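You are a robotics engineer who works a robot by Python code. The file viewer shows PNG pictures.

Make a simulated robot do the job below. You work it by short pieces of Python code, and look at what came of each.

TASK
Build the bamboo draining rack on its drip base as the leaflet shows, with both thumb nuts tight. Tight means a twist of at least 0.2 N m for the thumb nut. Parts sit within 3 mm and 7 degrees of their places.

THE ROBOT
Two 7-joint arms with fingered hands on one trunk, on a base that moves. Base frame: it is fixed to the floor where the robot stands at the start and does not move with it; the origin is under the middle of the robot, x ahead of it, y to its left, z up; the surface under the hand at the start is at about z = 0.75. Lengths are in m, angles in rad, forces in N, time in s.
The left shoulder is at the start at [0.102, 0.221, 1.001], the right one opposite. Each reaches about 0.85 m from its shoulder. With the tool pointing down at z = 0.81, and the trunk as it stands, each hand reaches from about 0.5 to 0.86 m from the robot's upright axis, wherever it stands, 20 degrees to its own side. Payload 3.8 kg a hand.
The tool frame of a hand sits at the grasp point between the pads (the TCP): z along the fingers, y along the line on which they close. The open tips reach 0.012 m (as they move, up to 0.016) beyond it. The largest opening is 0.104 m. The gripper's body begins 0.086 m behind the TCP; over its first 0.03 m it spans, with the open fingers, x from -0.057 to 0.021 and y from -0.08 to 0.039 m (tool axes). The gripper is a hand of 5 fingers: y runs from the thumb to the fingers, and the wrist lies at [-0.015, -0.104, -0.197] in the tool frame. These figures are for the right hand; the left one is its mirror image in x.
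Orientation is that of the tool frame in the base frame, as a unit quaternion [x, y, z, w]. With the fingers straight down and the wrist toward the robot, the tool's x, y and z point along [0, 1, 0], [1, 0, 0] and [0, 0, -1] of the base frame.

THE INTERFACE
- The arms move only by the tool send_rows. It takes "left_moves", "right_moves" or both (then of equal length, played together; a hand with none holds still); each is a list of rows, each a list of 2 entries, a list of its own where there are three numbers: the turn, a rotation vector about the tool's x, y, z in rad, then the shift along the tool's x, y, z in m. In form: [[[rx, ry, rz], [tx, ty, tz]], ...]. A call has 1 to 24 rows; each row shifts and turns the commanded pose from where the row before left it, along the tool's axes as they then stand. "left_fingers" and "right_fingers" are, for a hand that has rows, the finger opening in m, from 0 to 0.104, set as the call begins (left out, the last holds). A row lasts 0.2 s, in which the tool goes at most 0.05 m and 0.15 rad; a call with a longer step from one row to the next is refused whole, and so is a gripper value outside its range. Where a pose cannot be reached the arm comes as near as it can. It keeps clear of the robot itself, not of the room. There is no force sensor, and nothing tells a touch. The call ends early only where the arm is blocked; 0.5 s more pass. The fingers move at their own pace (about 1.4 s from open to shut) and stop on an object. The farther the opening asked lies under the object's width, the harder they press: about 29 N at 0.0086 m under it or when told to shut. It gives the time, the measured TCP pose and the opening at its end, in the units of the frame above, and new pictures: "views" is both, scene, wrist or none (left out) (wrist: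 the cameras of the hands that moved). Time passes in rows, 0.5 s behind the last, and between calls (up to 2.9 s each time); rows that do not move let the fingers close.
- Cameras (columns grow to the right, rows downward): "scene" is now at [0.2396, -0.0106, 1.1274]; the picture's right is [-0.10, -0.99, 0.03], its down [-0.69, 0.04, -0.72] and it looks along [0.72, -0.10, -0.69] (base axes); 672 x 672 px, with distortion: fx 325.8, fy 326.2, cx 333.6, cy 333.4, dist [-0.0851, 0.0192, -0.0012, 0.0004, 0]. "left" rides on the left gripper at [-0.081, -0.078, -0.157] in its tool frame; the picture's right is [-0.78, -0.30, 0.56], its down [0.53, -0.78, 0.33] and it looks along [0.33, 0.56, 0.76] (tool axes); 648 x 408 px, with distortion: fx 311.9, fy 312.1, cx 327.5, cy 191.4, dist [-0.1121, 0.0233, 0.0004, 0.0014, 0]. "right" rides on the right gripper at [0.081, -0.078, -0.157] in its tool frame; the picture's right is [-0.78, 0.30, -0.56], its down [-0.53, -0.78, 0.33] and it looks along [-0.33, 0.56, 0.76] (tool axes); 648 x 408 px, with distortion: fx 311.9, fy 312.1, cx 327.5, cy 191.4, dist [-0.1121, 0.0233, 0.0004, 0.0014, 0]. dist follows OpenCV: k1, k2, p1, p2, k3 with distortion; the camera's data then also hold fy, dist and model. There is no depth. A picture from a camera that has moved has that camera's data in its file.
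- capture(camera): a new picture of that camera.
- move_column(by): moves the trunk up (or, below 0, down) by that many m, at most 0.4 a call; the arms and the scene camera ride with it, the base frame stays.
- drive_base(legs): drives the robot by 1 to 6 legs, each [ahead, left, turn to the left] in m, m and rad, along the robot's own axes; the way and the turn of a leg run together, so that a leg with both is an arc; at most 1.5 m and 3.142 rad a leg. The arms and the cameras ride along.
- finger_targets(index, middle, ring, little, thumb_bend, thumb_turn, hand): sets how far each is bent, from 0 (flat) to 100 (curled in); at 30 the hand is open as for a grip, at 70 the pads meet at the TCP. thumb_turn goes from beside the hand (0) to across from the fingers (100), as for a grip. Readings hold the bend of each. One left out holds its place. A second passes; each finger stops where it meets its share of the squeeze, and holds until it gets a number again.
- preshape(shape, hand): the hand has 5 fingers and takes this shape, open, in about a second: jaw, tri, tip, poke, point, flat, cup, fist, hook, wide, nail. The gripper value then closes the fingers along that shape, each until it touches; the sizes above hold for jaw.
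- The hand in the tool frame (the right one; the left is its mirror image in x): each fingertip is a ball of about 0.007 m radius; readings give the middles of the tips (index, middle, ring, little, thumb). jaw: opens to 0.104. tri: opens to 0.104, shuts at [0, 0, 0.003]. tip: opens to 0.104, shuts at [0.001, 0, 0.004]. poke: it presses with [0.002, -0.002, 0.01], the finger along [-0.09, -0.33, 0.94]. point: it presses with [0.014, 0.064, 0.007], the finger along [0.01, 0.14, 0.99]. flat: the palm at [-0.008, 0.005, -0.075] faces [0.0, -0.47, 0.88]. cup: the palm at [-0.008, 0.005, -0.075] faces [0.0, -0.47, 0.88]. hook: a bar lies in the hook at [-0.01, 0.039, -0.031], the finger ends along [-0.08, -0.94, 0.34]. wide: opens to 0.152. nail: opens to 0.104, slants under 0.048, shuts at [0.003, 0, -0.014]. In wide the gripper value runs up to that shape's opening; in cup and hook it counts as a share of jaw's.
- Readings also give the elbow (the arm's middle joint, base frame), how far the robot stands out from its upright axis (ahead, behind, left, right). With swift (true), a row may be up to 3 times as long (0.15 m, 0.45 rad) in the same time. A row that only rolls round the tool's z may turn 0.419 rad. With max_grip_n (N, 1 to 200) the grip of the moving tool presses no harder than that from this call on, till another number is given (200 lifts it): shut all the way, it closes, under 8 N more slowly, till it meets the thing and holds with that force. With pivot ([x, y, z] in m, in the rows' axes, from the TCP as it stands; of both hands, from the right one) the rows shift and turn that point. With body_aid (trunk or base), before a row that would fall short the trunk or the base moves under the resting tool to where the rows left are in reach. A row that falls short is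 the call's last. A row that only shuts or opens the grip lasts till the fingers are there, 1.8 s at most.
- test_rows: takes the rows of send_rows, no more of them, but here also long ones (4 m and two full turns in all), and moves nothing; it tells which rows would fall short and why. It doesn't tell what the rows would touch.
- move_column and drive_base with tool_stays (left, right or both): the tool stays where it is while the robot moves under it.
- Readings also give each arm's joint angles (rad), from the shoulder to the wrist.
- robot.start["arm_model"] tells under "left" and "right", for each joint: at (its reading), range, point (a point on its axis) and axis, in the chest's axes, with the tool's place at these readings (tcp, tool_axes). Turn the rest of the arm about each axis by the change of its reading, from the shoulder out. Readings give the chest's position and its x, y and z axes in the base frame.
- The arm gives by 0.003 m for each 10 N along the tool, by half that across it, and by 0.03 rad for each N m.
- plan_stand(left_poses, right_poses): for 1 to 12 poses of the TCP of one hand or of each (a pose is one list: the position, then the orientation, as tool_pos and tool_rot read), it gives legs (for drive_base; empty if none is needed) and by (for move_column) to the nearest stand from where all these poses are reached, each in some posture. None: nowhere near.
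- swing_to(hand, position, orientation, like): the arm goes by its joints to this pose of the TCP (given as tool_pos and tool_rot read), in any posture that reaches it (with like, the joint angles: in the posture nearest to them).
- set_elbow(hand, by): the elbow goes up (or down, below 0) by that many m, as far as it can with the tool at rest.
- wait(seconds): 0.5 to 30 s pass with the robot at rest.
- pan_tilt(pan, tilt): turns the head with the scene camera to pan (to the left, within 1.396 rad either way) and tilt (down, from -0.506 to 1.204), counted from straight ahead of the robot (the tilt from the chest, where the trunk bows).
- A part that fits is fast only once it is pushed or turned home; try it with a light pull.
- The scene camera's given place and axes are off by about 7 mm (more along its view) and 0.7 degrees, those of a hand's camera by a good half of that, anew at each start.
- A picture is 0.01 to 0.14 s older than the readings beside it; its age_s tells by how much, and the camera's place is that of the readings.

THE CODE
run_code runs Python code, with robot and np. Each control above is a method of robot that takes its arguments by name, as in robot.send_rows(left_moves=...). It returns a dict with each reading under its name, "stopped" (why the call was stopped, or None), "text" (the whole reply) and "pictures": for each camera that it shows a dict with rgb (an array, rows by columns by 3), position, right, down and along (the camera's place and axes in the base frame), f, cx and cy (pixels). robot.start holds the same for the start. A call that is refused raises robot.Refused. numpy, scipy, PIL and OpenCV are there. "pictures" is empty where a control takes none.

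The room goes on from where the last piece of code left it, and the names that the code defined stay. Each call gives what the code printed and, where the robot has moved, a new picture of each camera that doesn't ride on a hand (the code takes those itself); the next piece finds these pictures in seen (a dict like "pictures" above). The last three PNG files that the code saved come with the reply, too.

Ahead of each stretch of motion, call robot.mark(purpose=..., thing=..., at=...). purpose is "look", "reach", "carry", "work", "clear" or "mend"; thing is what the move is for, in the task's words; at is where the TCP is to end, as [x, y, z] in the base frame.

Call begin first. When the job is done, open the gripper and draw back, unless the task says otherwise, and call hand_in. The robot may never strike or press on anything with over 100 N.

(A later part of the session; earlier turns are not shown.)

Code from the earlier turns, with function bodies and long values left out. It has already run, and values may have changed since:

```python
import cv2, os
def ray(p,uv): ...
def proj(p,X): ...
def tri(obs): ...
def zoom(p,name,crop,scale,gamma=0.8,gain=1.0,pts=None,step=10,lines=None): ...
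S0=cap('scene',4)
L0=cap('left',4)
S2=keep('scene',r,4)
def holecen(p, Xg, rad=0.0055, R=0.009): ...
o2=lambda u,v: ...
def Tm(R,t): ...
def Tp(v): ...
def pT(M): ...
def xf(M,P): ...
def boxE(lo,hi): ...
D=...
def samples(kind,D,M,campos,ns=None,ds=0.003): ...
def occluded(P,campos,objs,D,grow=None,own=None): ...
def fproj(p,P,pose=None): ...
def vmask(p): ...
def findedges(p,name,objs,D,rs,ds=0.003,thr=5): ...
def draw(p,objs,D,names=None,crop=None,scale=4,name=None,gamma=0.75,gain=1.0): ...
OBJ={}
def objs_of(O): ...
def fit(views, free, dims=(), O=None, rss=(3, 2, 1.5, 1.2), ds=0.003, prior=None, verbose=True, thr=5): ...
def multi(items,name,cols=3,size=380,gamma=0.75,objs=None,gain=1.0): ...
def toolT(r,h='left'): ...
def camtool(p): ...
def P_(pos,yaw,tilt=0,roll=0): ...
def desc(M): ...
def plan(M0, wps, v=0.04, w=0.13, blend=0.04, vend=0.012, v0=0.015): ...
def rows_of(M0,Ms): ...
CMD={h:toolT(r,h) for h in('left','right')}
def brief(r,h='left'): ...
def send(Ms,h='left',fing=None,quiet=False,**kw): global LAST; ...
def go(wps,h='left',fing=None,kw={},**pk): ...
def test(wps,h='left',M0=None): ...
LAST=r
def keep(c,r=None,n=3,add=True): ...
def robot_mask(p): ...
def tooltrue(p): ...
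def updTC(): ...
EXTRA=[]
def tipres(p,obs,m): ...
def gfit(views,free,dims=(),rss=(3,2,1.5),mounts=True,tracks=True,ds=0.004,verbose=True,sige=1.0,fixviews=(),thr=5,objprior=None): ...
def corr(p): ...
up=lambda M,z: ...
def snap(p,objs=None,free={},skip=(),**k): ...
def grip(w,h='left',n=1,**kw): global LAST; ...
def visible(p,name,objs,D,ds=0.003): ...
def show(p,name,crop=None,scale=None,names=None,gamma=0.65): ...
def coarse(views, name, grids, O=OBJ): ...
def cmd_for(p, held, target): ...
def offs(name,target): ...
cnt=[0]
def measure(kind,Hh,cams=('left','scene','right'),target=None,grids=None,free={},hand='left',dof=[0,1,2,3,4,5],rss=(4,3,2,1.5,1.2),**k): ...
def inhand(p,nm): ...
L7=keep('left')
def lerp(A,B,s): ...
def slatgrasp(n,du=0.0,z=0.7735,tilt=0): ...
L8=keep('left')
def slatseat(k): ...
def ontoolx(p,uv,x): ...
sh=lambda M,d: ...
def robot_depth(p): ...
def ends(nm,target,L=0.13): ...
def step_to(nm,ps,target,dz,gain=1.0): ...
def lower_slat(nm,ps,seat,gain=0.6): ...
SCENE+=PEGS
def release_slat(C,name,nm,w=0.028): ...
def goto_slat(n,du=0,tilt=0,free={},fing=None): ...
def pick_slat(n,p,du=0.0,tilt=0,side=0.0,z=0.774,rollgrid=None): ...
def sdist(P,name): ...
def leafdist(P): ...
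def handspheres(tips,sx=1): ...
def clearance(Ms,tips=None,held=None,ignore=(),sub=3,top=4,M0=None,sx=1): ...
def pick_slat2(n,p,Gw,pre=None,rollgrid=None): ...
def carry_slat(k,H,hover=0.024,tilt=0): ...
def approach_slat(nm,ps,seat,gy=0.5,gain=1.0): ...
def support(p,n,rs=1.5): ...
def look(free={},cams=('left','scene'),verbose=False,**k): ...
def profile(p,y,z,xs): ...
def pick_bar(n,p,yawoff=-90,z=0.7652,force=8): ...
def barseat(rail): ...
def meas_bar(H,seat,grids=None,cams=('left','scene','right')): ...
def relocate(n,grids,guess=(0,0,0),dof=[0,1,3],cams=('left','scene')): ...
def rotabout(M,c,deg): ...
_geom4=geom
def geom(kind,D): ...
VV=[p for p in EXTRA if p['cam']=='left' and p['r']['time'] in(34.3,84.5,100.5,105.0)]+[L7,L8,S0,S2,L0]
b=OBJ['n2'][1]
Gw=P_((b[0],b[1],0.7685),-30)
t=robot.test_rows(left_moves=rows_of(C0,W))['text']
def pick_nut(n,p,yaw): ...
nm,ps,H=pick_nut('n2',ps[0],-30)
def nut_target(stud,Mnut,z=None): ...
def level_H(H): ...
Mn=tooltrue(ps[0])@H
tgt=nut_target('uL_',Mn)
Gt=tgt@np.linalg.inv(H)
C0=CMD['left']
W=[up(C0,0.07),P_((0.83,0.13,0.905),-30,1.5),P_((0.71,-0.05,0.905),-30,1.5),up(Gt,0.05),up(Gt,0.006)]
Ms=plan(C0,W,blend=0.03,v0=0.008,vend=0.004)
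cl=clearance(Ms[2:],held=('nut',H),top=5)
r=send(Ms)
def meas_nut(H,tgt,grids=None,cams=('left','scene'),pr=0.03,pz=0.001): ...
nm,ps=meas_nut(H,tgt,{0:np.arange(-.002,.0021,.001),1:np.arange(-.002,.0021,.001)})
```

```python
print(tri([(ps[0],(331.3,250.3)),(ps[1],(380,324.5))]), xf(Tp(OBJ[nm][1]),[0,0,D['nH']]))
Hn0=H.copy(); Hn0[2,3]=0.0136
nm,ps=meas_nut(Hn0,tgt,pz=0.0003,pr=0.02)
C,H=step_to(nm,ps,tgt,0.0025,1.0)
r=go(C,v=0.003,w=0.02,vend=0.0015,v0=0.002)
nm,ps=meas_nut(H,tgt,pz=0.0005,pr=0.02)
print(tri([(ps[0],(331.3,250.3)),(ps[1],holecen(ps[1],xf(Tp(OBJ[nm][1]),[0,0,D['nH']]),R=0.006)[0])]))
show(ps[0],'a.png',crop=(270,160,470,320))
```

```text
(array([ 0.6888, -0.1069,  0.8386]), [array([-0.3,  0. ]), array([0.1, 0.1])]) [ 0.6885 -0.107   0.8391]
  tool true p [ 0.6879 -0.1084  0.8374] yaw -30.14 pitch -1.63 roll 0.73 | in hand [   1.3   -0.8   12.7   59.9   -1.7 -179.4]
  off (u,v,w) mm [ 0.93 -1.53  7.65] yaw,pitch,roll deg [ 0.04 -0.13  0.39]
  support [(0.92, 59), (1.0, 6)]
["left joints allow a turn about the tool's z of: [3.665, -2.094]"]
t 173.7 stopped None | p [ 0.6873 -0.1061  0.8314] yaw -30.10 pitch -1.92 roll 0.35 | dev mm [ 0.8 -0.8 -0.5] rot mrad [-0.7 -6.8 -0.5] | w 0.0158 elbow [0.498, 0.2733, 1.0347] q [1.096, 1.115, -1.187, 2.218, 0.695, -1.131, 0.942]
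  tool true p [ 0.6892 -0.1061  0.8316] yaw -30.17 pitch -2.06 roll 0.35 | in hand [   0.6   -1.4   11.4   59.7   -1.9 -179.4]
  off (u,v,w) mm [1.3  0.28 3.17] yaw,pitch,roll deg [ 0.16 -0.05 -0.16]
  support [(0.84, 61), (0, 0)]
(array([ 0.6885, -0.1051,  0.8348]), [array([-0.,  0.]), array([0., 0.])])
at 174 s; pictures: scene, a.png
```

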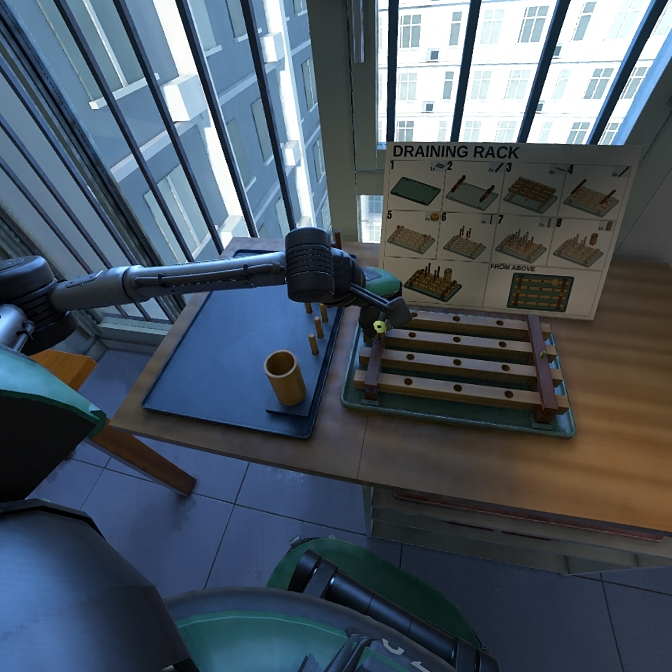

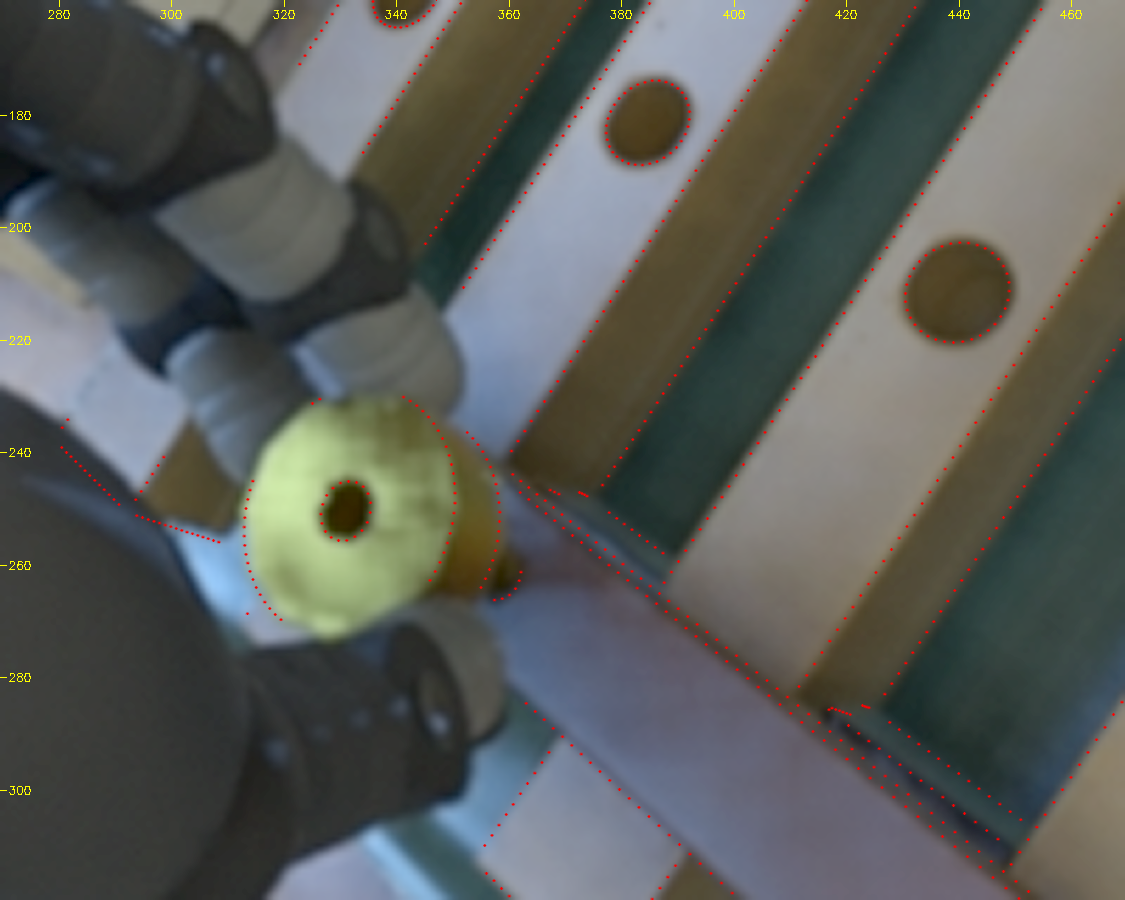

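```python
def darkcen(p,uv,R=8):
    g=p['rgb'][...,1].astype(np.float32); u,v=uv
    for it in range(4):
        s=np.arange(-R,R+0.01,0.25); U,V=np.meshgrid(s,s); val=cv2.remap(g,(u+U).astype(np.float32),(v+V).astype(np.float32),cv2.INTER_LINEAR); m=np.hypot(U,V)<R
        hi=np.percentile(val[m],75); lo=np.percentile(val[m],5); w=np.clip(((hi+lo)/2-val)/(0.4*(hi-lo))+0.5,0,1)*m; u+=(w*U).sum()/w.sum(); v+=(w*V).sum()/w.sum()
    return np.array([u,v])
def ontoolz(p,uv,z):
    Mi=np.linalg.inv(tooltrue(p)); o=xf(Mi,p['position']); d=Mi[:3,:3]@ray(p,uv)[0]; return o+d*(z-o[2])/d[2]
def nut_state(stud,H0,zb=0.0134,cams=('left','scene')):
    ps=[keep(c,add=False) for c in cams]; EXTRA.extend(ps); cnt[0]+=1; nm='h%d'%cnt[0]; OBJ[nm]=['nut',pT(tooltrue(ps[0])@H0)]
    for p in ps: p['objs']=SCENE+[nm]; p['skip']=[nm]
    gfit(ps,{},mounts=False,tracks=False,ds=0.002,thr=3,verbose=False)
    p=ps[0]; uv=darkcen(p,proj(p,xf(tooltrue(p)@H0,[0,0,D['nH']]))); top=ontoolz(p,uv,zb-D['nH'])
    H=H0.copy(); H[:3,3]=top-H0[:3,2]*D['nH']; OBJ[nm][1]=pT(tooltrue(p)@H)
    off=OBJ[nm][1][:3]-OBJ[stud][1][:3]
    print('  tool',desc(tooltrue(p)),'hole px',np.round(uv,1),'in hand',np.round(H[:3,3]*1000,1),'| nut bottom - stud top mm',np.round(off*1000,2))
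    return nm,ps,H,off
nm,ps,H,off=nut_state('uL_',Hn0)
C=sh(CMD['left'],[-off[0],-off[1],0.0005])
r=send([C]); nm,ps,H,off=nut_state('uL_',H)
```

```text
tool p [ 0.6892 -0.1061  0.8316] yaw -30.17 pitch -2.06 roll 0.34 hole px [331.4 250.3] in hand [ 1.3 -0.5 13.4] | nut bottom - stud top mm [2.56 0.39 1.19]
["left joints allow a turn about the tool's z of: [3.665, -2.094]"]
t 174.2 stopped None | p [ 0.6855 -0.1067  0.8327] yaw -30.10 pitch -1.92 roll 0.35 | dev mm [ 1.5 -1.   0.3] rot mrad [-0.7 -6.8 -0.5] | w 0.0153 elbow [0.4976, 0.2733, 1.0385] q [1.094, 1.115, -1.187, 2.227, 0.691, -1.138, 0.949]
  tool p [ 0.6865 -0.1069  0.8327] yaw -30.16 pitch -2.09 roll 0.29 hole px [331.4 250.2] in hand [ 1.3 -0.4 13.4] | nut bottom - stud top mm [-0.16 -0.41  2.24]
at 174 s; pictures: scene
```

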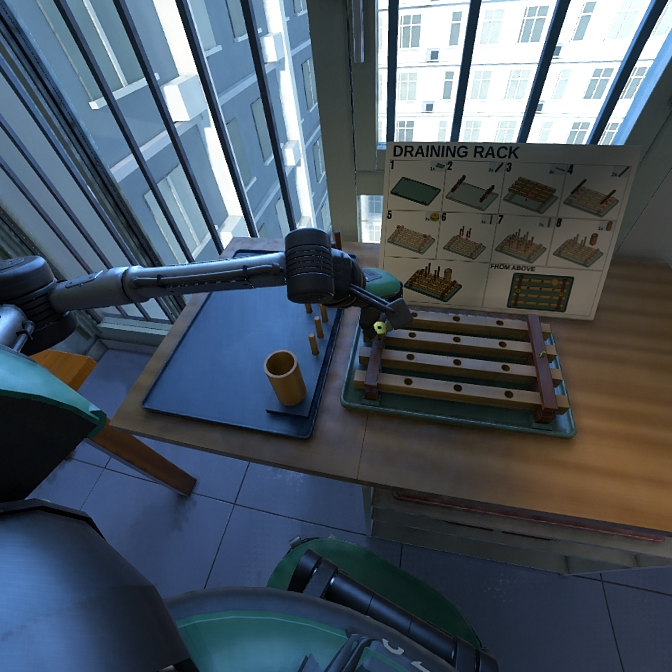

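```python
import inspect
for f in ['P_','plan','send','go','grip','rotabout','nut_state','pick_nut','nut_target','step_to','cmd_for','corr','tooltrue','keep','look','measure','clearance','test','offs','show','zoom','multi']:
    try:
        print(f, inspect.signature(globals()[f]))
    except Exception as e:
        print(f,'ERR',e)
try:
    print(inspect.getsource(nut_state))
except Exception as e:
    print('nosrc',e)
print({k:v for k,v in LAST.items() if k not in('pictures','text')})
p=keep('left')
show(p,'a.png')
ps_=keep('scene'); show(ps_,'b.png')
```

```text
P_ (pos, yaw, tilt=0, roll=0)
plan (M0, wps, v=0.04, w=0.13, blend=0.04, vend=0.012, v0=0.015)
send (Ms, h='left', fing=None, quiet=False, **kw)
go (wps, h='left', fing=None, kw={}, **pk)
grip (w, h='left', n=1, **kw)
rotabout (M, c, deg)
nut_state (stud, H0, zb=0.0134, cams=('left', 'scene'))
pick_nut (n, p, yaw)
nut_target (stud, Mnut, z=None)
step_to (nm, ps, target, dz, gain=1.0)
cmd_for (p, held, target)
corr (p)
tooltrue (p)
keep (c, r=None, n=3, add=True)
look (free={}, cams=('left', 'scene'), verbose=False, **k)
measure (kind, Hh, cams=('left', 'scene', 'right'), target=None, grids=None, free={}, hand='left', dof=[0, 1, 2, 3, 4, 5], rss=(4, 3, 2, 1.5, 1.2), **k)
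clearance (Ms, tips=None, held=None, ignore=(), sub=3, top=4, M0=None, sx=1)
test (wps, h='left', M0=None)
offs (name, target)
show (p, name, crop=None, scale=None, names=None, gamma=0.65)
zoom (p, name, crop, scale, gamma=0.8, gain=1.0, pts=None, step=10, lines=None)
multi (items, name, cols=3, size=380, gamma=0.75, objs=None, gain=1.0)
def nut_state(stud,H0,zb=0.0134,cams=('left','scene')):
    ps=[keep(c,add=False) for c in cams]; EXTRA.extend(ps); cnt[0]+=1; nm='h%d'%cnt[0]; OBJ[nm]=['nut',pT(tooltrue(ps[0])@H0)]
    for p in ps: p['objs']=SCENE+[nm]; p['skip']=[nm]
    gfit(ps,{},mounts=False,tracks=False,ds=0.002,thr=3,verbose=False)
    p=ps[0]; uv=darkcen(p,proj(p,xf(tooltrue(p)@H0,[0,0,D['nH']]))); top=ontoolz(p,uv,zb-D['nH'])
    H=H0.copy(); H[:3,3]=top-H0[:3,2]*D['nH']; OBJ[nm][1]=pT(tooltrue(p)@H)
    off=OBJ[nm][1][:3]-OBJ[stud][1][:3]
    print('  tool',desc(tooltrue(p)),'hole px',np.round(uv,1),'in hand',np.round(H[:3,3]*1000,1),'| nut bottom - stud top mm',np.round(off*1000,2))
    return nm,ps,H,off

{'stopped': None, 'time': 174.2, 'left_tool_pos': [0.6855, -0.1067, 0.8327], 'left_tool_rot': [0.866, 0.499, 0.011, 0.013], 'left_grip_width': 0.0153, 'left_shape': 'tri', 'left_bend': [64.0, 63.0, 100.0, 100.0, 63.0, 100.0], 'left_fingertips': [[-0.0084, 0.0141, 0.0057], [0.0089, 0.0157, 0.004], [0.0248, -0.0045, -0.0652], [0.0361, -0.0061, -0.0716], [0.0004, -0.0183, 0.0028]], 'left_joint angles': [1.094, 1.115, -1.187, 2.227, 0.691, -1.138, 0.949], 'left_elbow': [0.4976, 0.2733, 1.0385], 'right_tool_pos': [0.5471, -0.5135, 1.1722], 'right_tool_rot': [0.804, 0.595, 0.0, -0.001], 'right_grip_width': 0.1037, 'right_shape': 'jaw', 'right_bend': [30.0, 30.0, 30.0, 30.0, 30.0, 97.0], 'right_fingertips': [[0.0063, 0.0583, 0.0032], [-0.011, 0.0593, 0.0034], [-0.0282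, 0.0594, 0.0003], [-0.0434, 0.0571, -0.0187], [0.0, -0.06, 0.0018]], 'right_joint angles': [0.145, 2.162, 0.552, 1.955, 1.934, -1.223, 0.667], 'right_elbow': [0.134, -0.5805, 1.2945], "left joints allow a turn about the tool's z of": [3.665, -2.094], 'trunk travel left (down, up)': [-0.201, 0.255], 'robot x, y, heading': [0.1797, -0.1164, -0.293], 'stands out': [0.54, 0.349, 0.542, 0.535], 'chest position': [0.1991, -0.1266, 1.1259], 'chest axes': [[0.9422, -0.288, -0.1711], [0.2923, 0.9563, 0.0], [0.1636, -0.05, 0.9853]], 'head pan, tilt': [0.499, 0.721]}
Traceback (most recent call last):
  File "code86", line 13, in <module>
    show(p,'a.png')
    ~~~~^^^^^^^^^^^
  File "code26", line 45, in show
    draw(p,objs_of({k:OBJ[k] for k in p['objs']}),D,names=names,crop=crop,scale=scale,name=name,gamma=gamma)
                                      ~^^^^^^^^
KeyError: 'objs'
at 174 s; pictures: none, as the robot has not moved
```

```python
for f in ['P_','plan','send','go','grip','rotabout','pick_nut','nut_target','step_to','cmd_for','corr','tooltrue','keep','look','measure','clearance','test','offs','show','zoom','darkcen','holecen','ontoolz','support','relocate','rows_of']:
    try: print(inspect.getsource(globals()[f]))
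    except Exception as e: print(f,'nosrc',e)
print(SCENE); print(D)
from PIL import Image
Image.fromarray(p['rgb']).resize((1296,816),Image.BICUBIC).save('a.png')
Image.fromarray(ps_['rgb']).resize((1008,1008),Image.BICUBIC).save('b.png')
```

```text
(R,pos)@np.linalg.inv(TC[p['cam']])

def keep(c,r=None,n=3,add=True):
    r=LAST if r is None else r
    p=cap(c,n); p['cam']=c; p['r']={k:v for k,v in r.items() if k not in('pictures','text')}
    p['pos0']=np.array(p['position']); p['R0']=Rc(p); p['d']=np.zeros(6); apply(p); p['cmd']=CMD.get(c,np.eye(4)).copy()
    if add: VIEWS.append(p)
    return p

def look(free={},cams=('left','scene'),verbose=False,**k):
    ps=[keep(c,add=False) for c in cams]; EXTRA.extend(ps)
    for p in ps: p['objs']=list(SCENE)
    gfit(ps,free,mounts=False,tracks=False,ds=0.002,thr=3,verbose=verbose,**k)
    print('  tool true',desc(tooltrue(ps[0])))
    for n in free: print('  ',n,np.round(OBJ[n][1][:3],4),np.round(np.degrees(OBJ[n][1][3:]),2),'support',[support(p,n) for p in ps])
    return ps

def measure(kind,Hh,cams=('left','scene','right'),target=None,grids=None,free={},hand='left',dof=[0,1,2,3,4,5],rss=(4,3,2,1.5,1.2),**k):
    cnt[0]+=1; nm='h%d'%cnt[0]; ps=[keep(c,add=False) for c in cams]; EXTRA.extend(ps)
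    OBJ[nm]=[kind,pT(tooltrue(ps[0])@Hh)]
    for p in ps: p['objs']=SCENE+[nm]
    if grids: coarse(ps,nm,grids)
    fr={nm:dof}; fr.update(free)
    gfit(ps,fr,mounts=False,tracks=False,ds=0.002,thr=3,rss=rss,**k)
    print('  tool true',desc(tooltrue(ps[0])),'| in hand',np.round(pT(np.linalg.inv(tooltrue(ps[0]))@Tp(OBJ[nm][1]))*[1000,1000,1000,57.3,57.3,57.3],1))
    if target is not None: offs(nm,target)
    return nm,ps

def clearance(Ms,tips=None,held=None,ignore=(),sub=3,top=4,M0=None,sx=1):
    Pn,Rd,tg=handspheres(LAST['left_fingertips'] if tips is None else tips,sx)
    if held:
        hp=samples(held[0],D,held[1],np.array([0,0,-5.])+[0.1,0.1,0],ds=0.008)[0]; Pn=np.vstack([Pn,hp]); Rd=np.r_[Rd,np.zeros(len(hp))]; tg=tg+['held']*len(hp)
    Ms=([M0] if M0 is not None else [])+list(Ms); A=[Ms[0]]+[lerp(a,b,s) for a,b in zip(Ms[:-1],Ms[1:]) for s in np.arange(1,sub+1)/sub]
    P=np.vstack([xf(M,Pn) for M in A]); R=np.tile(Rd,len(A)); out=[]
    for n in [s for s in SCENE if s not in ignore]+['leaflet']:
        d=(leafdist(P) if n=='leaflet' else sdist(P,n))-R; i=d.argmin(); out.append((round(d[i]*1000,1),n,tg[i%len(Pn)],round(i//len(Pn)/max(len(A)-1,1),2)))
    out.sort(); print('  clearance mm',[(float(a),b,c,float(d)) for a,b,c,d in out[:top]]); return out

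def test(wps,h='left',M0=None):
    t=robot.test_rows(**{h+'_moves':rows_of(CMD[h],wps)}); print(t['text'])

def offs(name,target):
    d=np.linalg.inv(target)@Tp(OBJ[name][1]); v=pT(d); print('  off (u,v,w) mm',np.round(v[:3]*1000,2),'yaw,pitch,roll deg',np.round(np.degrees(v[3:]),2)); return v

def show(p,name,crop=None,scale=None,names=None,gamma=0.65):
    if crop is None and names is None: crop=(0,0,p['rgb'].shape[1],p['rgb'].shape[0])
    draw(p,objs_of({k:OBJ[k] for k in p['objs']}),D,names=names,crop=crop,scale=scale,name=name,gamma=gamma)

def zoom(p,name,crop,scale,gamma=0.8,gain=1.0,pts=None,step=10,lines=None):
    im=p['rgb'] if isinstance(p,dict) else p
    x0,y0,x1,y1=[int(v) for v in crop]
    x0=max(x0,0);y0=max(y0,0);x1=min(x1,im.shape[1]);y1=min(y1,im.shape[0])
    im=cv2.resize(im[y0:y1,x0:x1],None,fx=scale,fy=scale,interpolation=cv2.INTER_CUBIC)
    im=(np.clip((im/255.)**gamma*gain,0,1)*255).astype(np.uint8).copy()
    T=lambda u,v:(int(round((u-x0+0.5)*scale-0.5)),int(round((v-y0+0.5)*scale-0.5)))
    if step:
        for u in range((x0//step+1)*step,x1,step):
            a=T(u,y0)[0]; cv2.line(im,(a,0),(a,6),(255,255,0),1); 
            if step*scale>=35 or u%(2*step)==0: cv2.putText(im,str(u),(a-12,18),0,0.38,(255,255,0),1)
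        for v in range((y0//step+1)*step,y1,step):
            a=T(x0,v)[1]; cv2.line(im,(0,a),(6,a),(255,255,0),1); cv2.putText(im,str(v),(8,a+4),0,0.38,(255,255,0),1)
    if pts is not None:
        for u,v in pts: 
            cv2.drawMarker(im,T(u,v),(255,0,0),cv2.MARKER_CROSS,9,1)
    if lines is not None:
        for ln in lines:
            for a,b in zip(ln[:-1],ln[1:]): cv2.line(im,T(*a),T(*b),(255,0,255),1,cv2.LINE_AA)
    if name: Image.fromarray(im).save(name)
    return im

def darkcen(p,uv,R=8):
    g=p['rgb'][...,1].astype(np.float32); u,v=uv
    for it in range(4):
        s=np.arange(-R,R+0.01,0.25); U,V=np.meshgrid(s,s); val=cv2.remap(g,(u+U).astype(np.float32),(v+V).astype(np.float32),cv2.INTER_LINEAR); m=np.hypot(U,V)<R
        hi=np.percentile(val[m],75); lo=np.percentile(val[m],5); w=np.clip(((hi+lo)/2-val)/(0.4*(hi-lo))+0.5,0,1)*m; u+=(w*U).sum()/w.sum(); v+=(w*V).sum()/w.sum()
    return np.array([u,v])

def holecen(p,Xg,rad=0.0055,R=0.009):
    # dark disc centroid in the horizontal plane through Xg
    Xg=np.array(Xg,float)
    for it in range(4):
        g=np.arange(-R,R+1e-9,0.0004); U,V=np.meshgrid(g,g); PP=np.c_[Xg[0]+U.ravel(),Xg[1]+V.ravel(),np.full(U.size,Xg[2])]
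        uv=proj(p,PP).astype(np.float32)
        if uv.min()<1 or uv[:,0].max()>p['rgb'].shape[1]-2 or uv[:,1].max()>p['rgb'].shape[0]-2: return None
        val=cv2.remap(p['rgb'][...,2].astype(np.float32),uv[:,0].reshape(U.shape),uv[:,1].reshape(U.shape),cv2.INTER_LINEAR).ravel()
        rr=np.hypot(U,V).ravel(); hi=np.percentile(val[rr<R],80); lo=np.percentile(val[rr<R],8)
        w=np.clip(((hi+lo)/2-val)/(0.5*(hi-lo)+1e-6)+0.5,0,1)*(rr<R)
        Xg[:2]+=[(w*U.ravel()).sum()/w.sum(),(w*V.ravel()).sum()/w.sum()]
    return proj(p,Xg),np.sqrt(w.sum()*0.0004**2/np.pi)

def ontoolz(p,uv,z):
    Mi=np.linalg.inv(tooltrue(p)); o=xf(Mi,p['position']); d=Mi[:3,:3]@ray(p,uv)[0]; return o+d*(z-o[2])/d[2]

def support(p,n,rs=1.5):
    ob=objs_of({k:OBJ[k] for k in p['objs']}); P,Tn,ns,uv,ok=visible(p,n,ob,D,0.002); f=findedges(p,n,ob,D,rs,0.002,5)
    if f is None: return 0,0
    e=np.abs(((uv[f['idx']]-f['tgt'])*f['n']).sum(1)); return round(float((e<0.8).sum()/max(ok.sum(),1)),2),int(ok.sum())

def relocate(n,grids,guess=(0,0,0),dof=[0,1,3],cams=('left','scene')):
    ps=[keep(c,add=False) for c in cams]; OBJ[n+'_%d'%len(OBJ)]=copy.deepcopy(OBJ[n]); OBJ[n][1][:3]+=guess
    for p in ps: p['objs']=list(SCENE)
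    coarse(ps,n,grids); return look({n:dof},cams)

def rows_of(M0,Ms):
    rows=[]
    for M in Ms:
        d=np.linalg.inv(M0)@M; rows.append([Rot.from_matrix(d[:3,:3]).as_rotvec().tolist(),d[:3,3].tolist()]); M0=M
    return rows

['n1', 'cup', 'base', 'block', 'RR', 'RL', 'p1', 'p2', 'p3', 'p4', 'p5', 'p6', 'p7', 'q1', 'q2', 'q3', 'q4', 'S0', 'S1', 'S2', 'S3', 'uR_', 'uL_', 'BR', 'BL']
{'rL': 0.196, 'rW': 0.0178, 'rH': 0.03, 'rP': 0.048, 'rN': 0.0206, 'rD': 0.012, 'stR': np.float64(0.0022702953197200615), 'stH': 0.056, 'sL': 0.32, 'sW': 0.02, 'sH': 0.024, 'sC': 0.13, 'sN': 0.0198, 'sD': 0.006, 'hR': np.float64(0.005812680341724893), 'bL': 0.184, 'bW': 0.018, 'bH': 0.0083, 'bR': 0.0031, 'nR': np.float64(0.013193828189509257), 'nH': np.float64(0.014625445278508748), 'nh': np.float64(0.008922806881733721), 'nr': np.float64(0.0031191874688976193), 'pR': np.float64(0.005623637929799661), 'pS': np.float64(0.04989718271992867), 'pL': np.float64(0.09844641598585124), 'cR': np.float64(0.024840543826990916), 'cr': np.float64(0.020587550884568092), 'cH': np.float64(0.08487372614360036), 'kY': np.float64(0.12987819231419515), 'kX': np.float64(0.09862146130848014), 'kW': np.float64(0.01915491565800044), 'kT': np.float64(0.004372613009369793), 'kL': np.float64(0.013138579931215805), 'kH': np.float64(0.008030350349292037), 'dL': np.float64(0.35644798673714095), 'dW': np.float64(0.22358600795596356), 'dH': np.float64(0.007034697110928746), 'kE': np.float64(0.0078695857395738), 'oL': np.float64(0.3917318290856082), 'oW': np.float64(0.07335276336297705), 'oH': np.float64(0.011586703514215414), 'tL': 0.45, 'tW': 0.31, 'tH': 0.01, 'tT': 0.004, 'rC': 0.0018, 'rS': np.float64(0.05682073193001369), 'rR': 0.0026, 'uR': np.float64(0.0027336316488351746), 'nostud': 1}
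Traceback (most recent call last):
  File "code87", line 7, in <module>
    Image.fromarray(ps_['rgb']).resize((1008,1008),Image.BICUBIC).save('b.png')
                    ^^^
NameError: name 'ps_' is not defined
at 174 s; pictures: a.png
```

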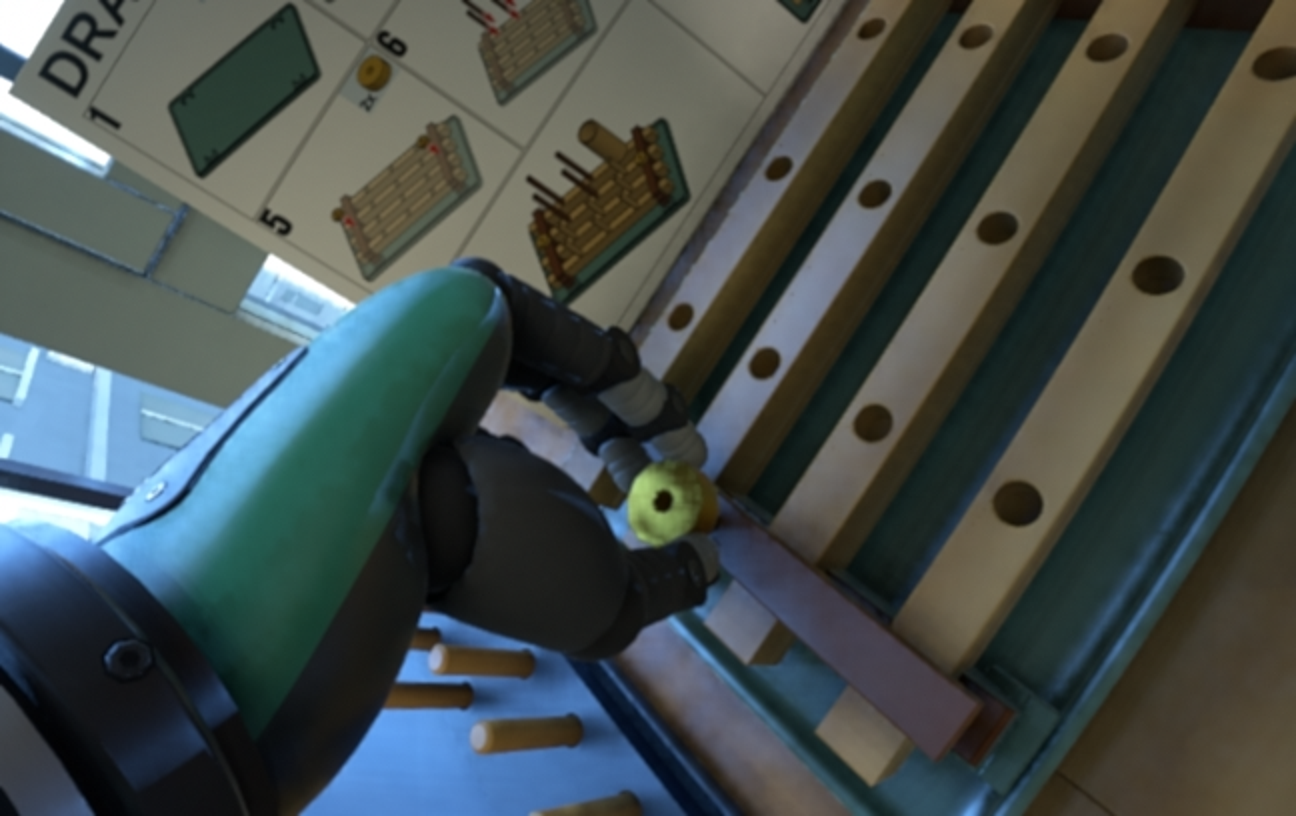

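```python
ps_=keep('scene',add=False)
Image.fromarray(ps_['rgb']).resize((1008,1008),Image.BICUBIC).save('b.png')
uv=proj(ps_,OBJ['uL_'][1][:3]); zoom(ps_,'c.png',(uv[0]-45,uv[1]-50,uv[0]+45,uv[1]+40),10)
```

```text
at 174 s; pictures: b.png, c.png
```

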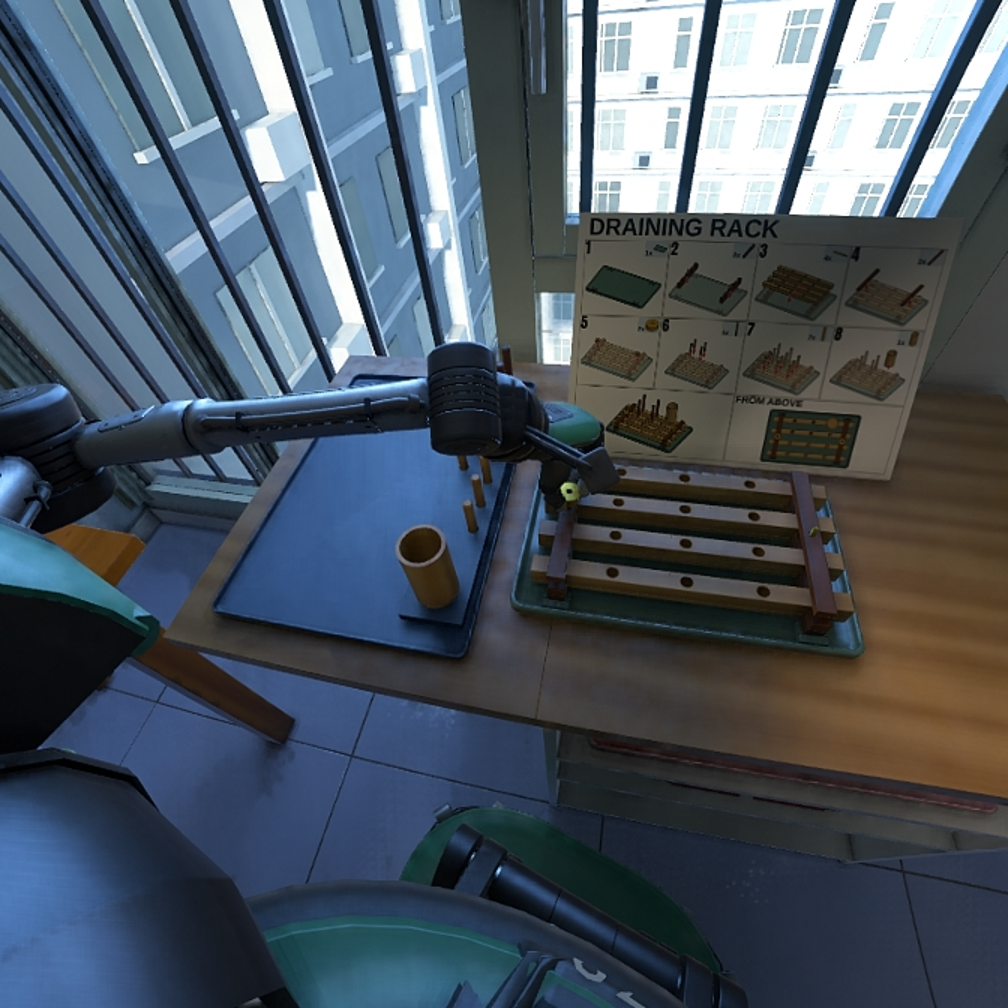

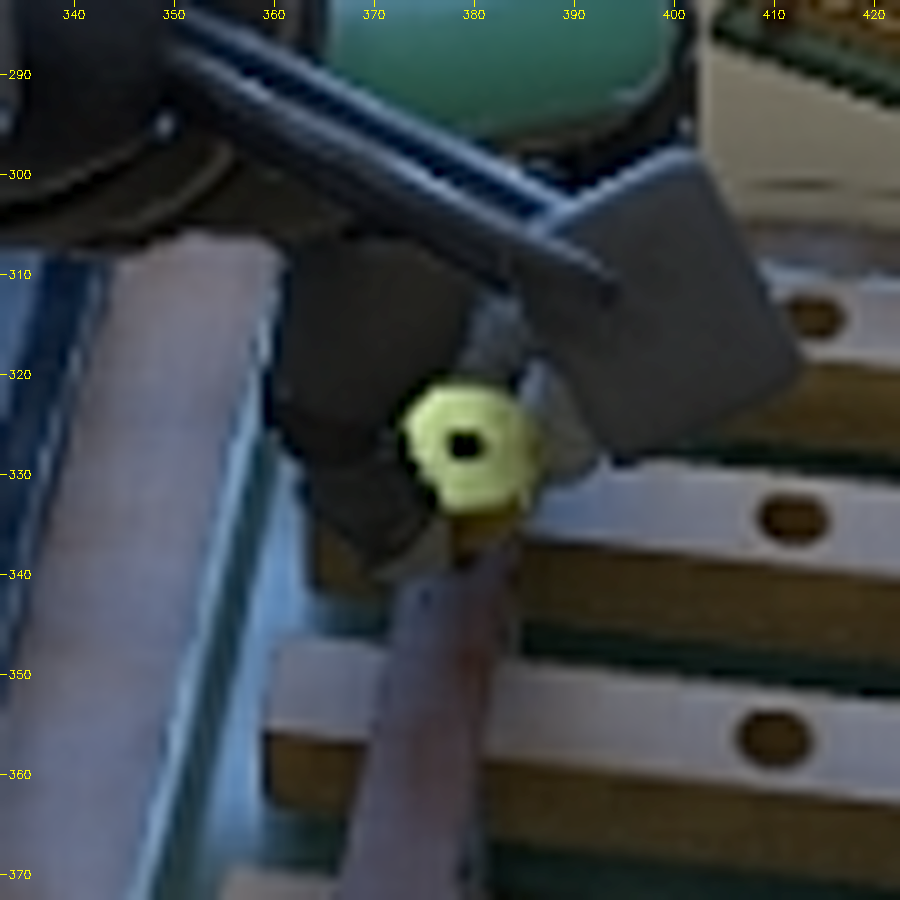

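```python
s=OBJ['uL_'][1]
robot.mark(purpose='carry',thing='thumb nut',at=[float(s[0]),float(s[1]),0.827])
C=sh(CMD['left'],[0.0001,0.0003,-0.006])
go(C,v=0.002,vend=0.002,v0=0.002)
nm,ps,H,off=nut_state('uL_',H)
print(LAST['left_tool_pos'],CMD['left'][:3,3],LAST['left_fingertips'])
uv=proj(ps[0],OBJ[nm][1][:3]); a=zoom(ps[0],None,(uv[0]-50,uv[1]-50,uv[0]+40,uv[1]+40),6)
uv=proj(ps[1],OBJ[nm][1][:3]); b=zoom(ps[1],None,(uv[0]-30,uv[1]-30,uv[0]+30,uv[1]+30),9)
Image.fromarray(np.hstack([a,b])).save('a.png')
```

```text
["left joints allow a turn about the tool's z of: [3.665, -2.094]"]
t 175.2 stopped None | p [ 0.6855 -0.107   0.8273] yaw -30.11 pitch -1.98 roll 0.45 | dev mm [ 1.4 -1.6  0.9] rot mrad [ 0.3 -8.5 -0.5] | w 0.015 elbow [0.4985, 0.2742, 1.0336] q [1.084, 1.115, -1.192, 2.224, 0.675, -1.126, 0.953]
  tool p [ 0.686  -0.1066  0.8273] yaw -30.19 pitch -2.10 roll 0.31 hole px [331.  250.1] in hand [ 1.6 -0.3 13.4] | nut bottom - stud top mm [-0.38  0.04 -3.1 ]
[0.6855, -0.107, 0.8273] [ 0.6841 -0.1054  0.8264] [[-0.0106, 0.0128, 0.0056], [0.0102, 0.0157, 0.004], [0.0248, -0.0045, -0.0652], [0.0361, -0.0061, -0.0716], [0.0005, -0.0183, 0.003]]
at 175 s; pictures: scene, a.png
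```

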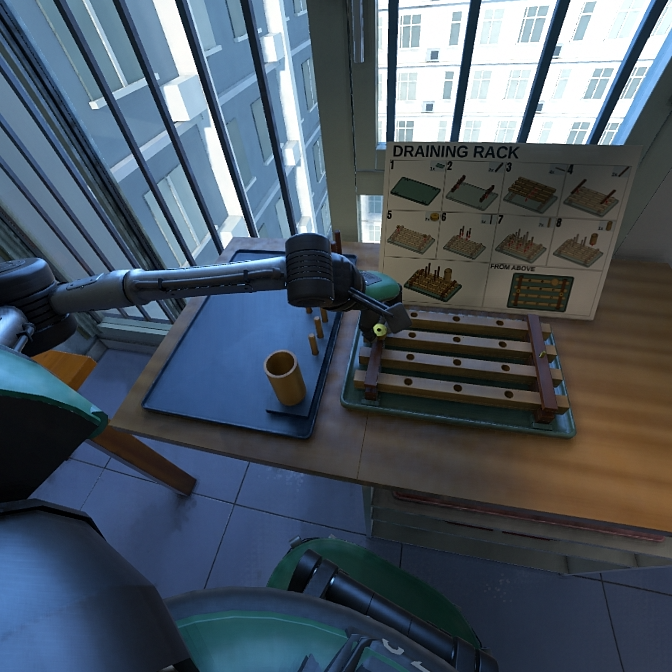

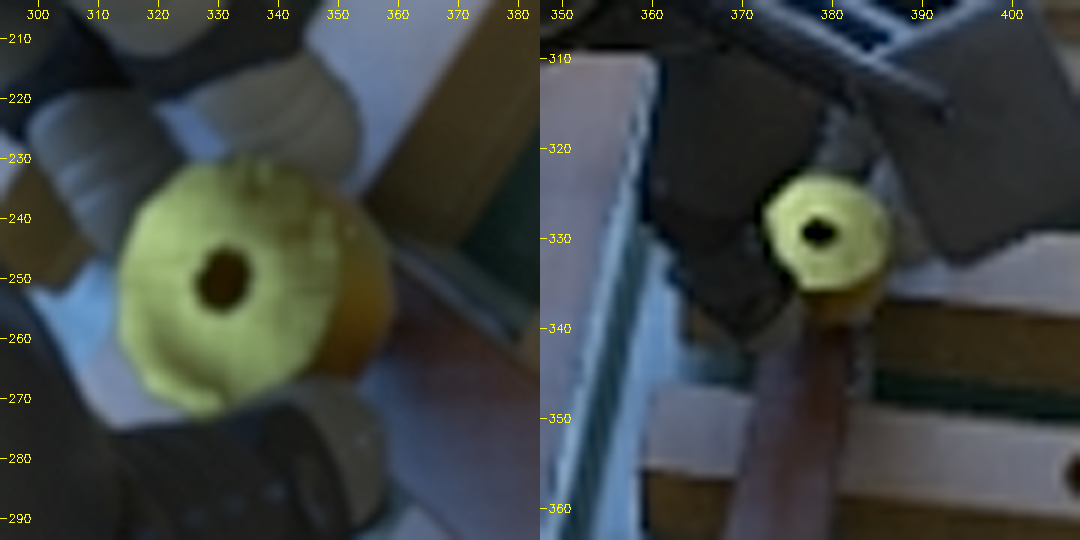

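```python
C=sh(CMD['left'],[0,0,-0.004])
go(C,v=0.002,vend=0.002,v0=0.002)
nm,ps,H,off=nut_state('uL_',H)
print(LAST['left_tool_pos'],CMD['left'][:3,3],LAST['left_fingertips'])
def nutpic(ps,nm,name='a.png'):
    uv=proj(ps[0],OBJ[nm][1][:3]); a=zoom(ps[0],None,(int(uv[0])-50,int(uv[1])-50,int(uv[0])+40,int(uv[1])+40),6)
    uv=proj(ps[1],OBJ[nm][1][:3]); b=zoom(ps[1],None,(int(uv[0])-30,int(uv[1])-30,int(uv[0])+30,int(uv[1])+30),9)
    Image.fromarray(np.hstack([a,b])).save(name)
nutpic(ps,nm)
```

```text
["left joints allow a turn about the tool's z of: [3.665, -2.094]"]
t 176.1 stopped None | p [ 0.6851 -0.1077  0.822 ] yaw -30.00 pitch -1.76 roll 0.30 | dev mm [ 1.  -2.3 -0.4] rot mrad [ 0.  -4.   1.2] | w 0.0151 elbow [0.4971, 0.2739, 1.0314] q [1.075, 1.112, -1.197, 2.218, 0.661, -1.121, 0.958]
  tool p [ 0.6863 -0.1068  0.8221] yaw -30.18 pitch -2.06 roll 0.32 hole px [330.4 250.5] in hand [ 2.  -0.3 13.4] | nut bottom - stud top mm [ 0.13  0.22 -8.33]
[0.6851, -0.1077, 0.822] [ 0.6841 -0.1054  0.8224] [[-0.0106, 0.0128, 0.0056], [0.0102, 0.0157, 0.004], [0.0248, -0.0045, -0.0652], [0.0361, -0.0061, -0.0716], [0.0005, -0.0183, 0.003]]
at 176 s; pictures: scene, a.png
```

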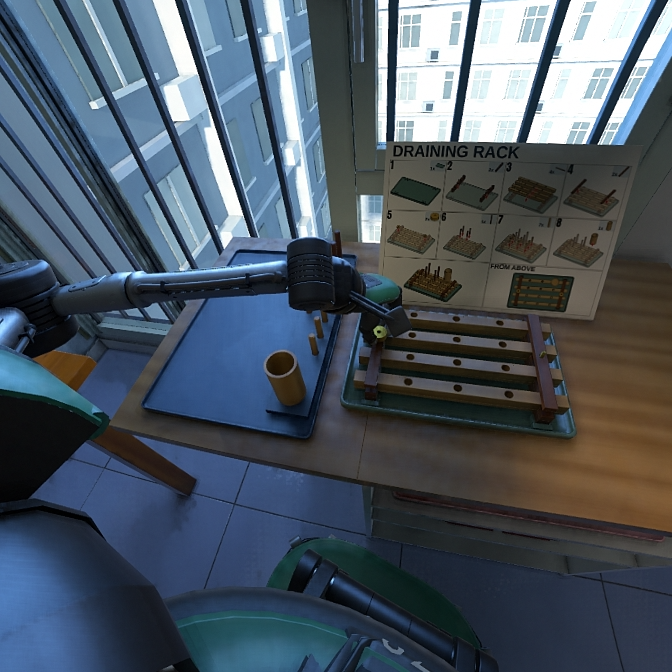

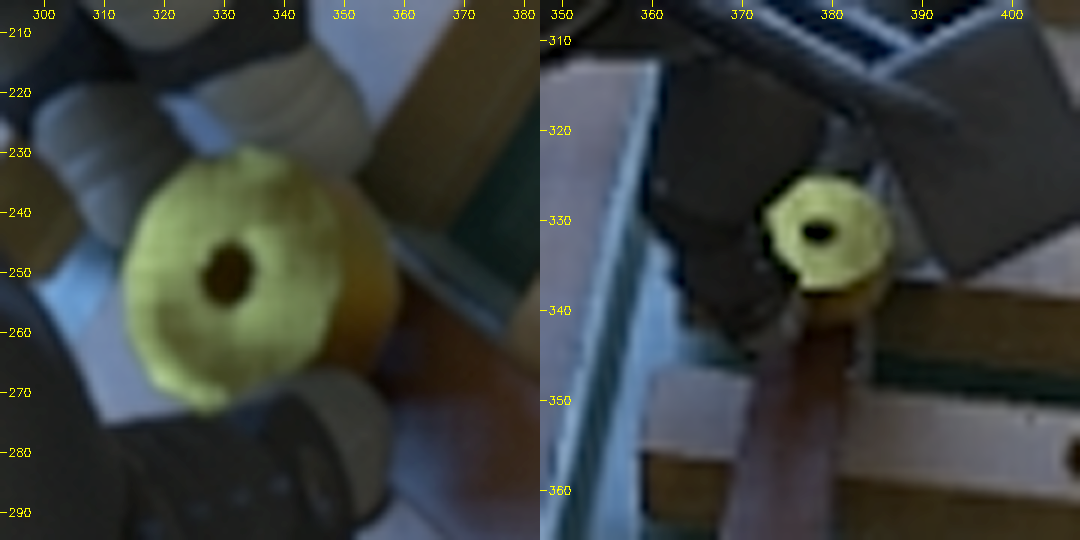

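```python
C=sh(CMD['left'],[0,0,-0.003])
go(C,v=0.002,vend=0.002,v0=0.002)
nm,ps,H,off=nut_state('uL_',H)
print(LAST['left_tool_pos'],CMD['left'][:3,3],LAST['left_fingertips'])
nutpic(ps,nm)
```

```text
["left joints allow a turn about the tool's z of: [3.665, -2.094]"]
t 176.7 stopped None | p [ 0.6846 -0.1068  0.8213] yaw -30.10 pitch -2.08 roll 0.39 | dev mm [ 0.5 -1.4  1.9] rot mrad [-1.4 -9.5 -0.5] | w 0.0154 elbow [0.4971, 0.2739, 1.0314] q [1.07, 1.114, -1.197, 2.217, 0.656, -1.114, 0.958]
  tool p [ 0.6864 -0.1067  0.8212] yaw -30.24 pitch -2.24 roll 0.29 hole px [329.7 250. ] in hand [ 2.3  0.2 13.4] | nut bottom - stud top mm [ 0.83  0.35 -9.23]
[0.6846, -0.1068, 0.8213] [ 0.6841 -0.1054  0.8194] [[-0.0097, 0.0138, 0.0045], [0.0102, 0.0157, 0.004], [0.0248, -0.0045, -0.0652], [0.0361, -0.0061, -0.0716], [0.0005, -0.0183, 0.003]]
at 177 s; pictures: scene, a.png
```

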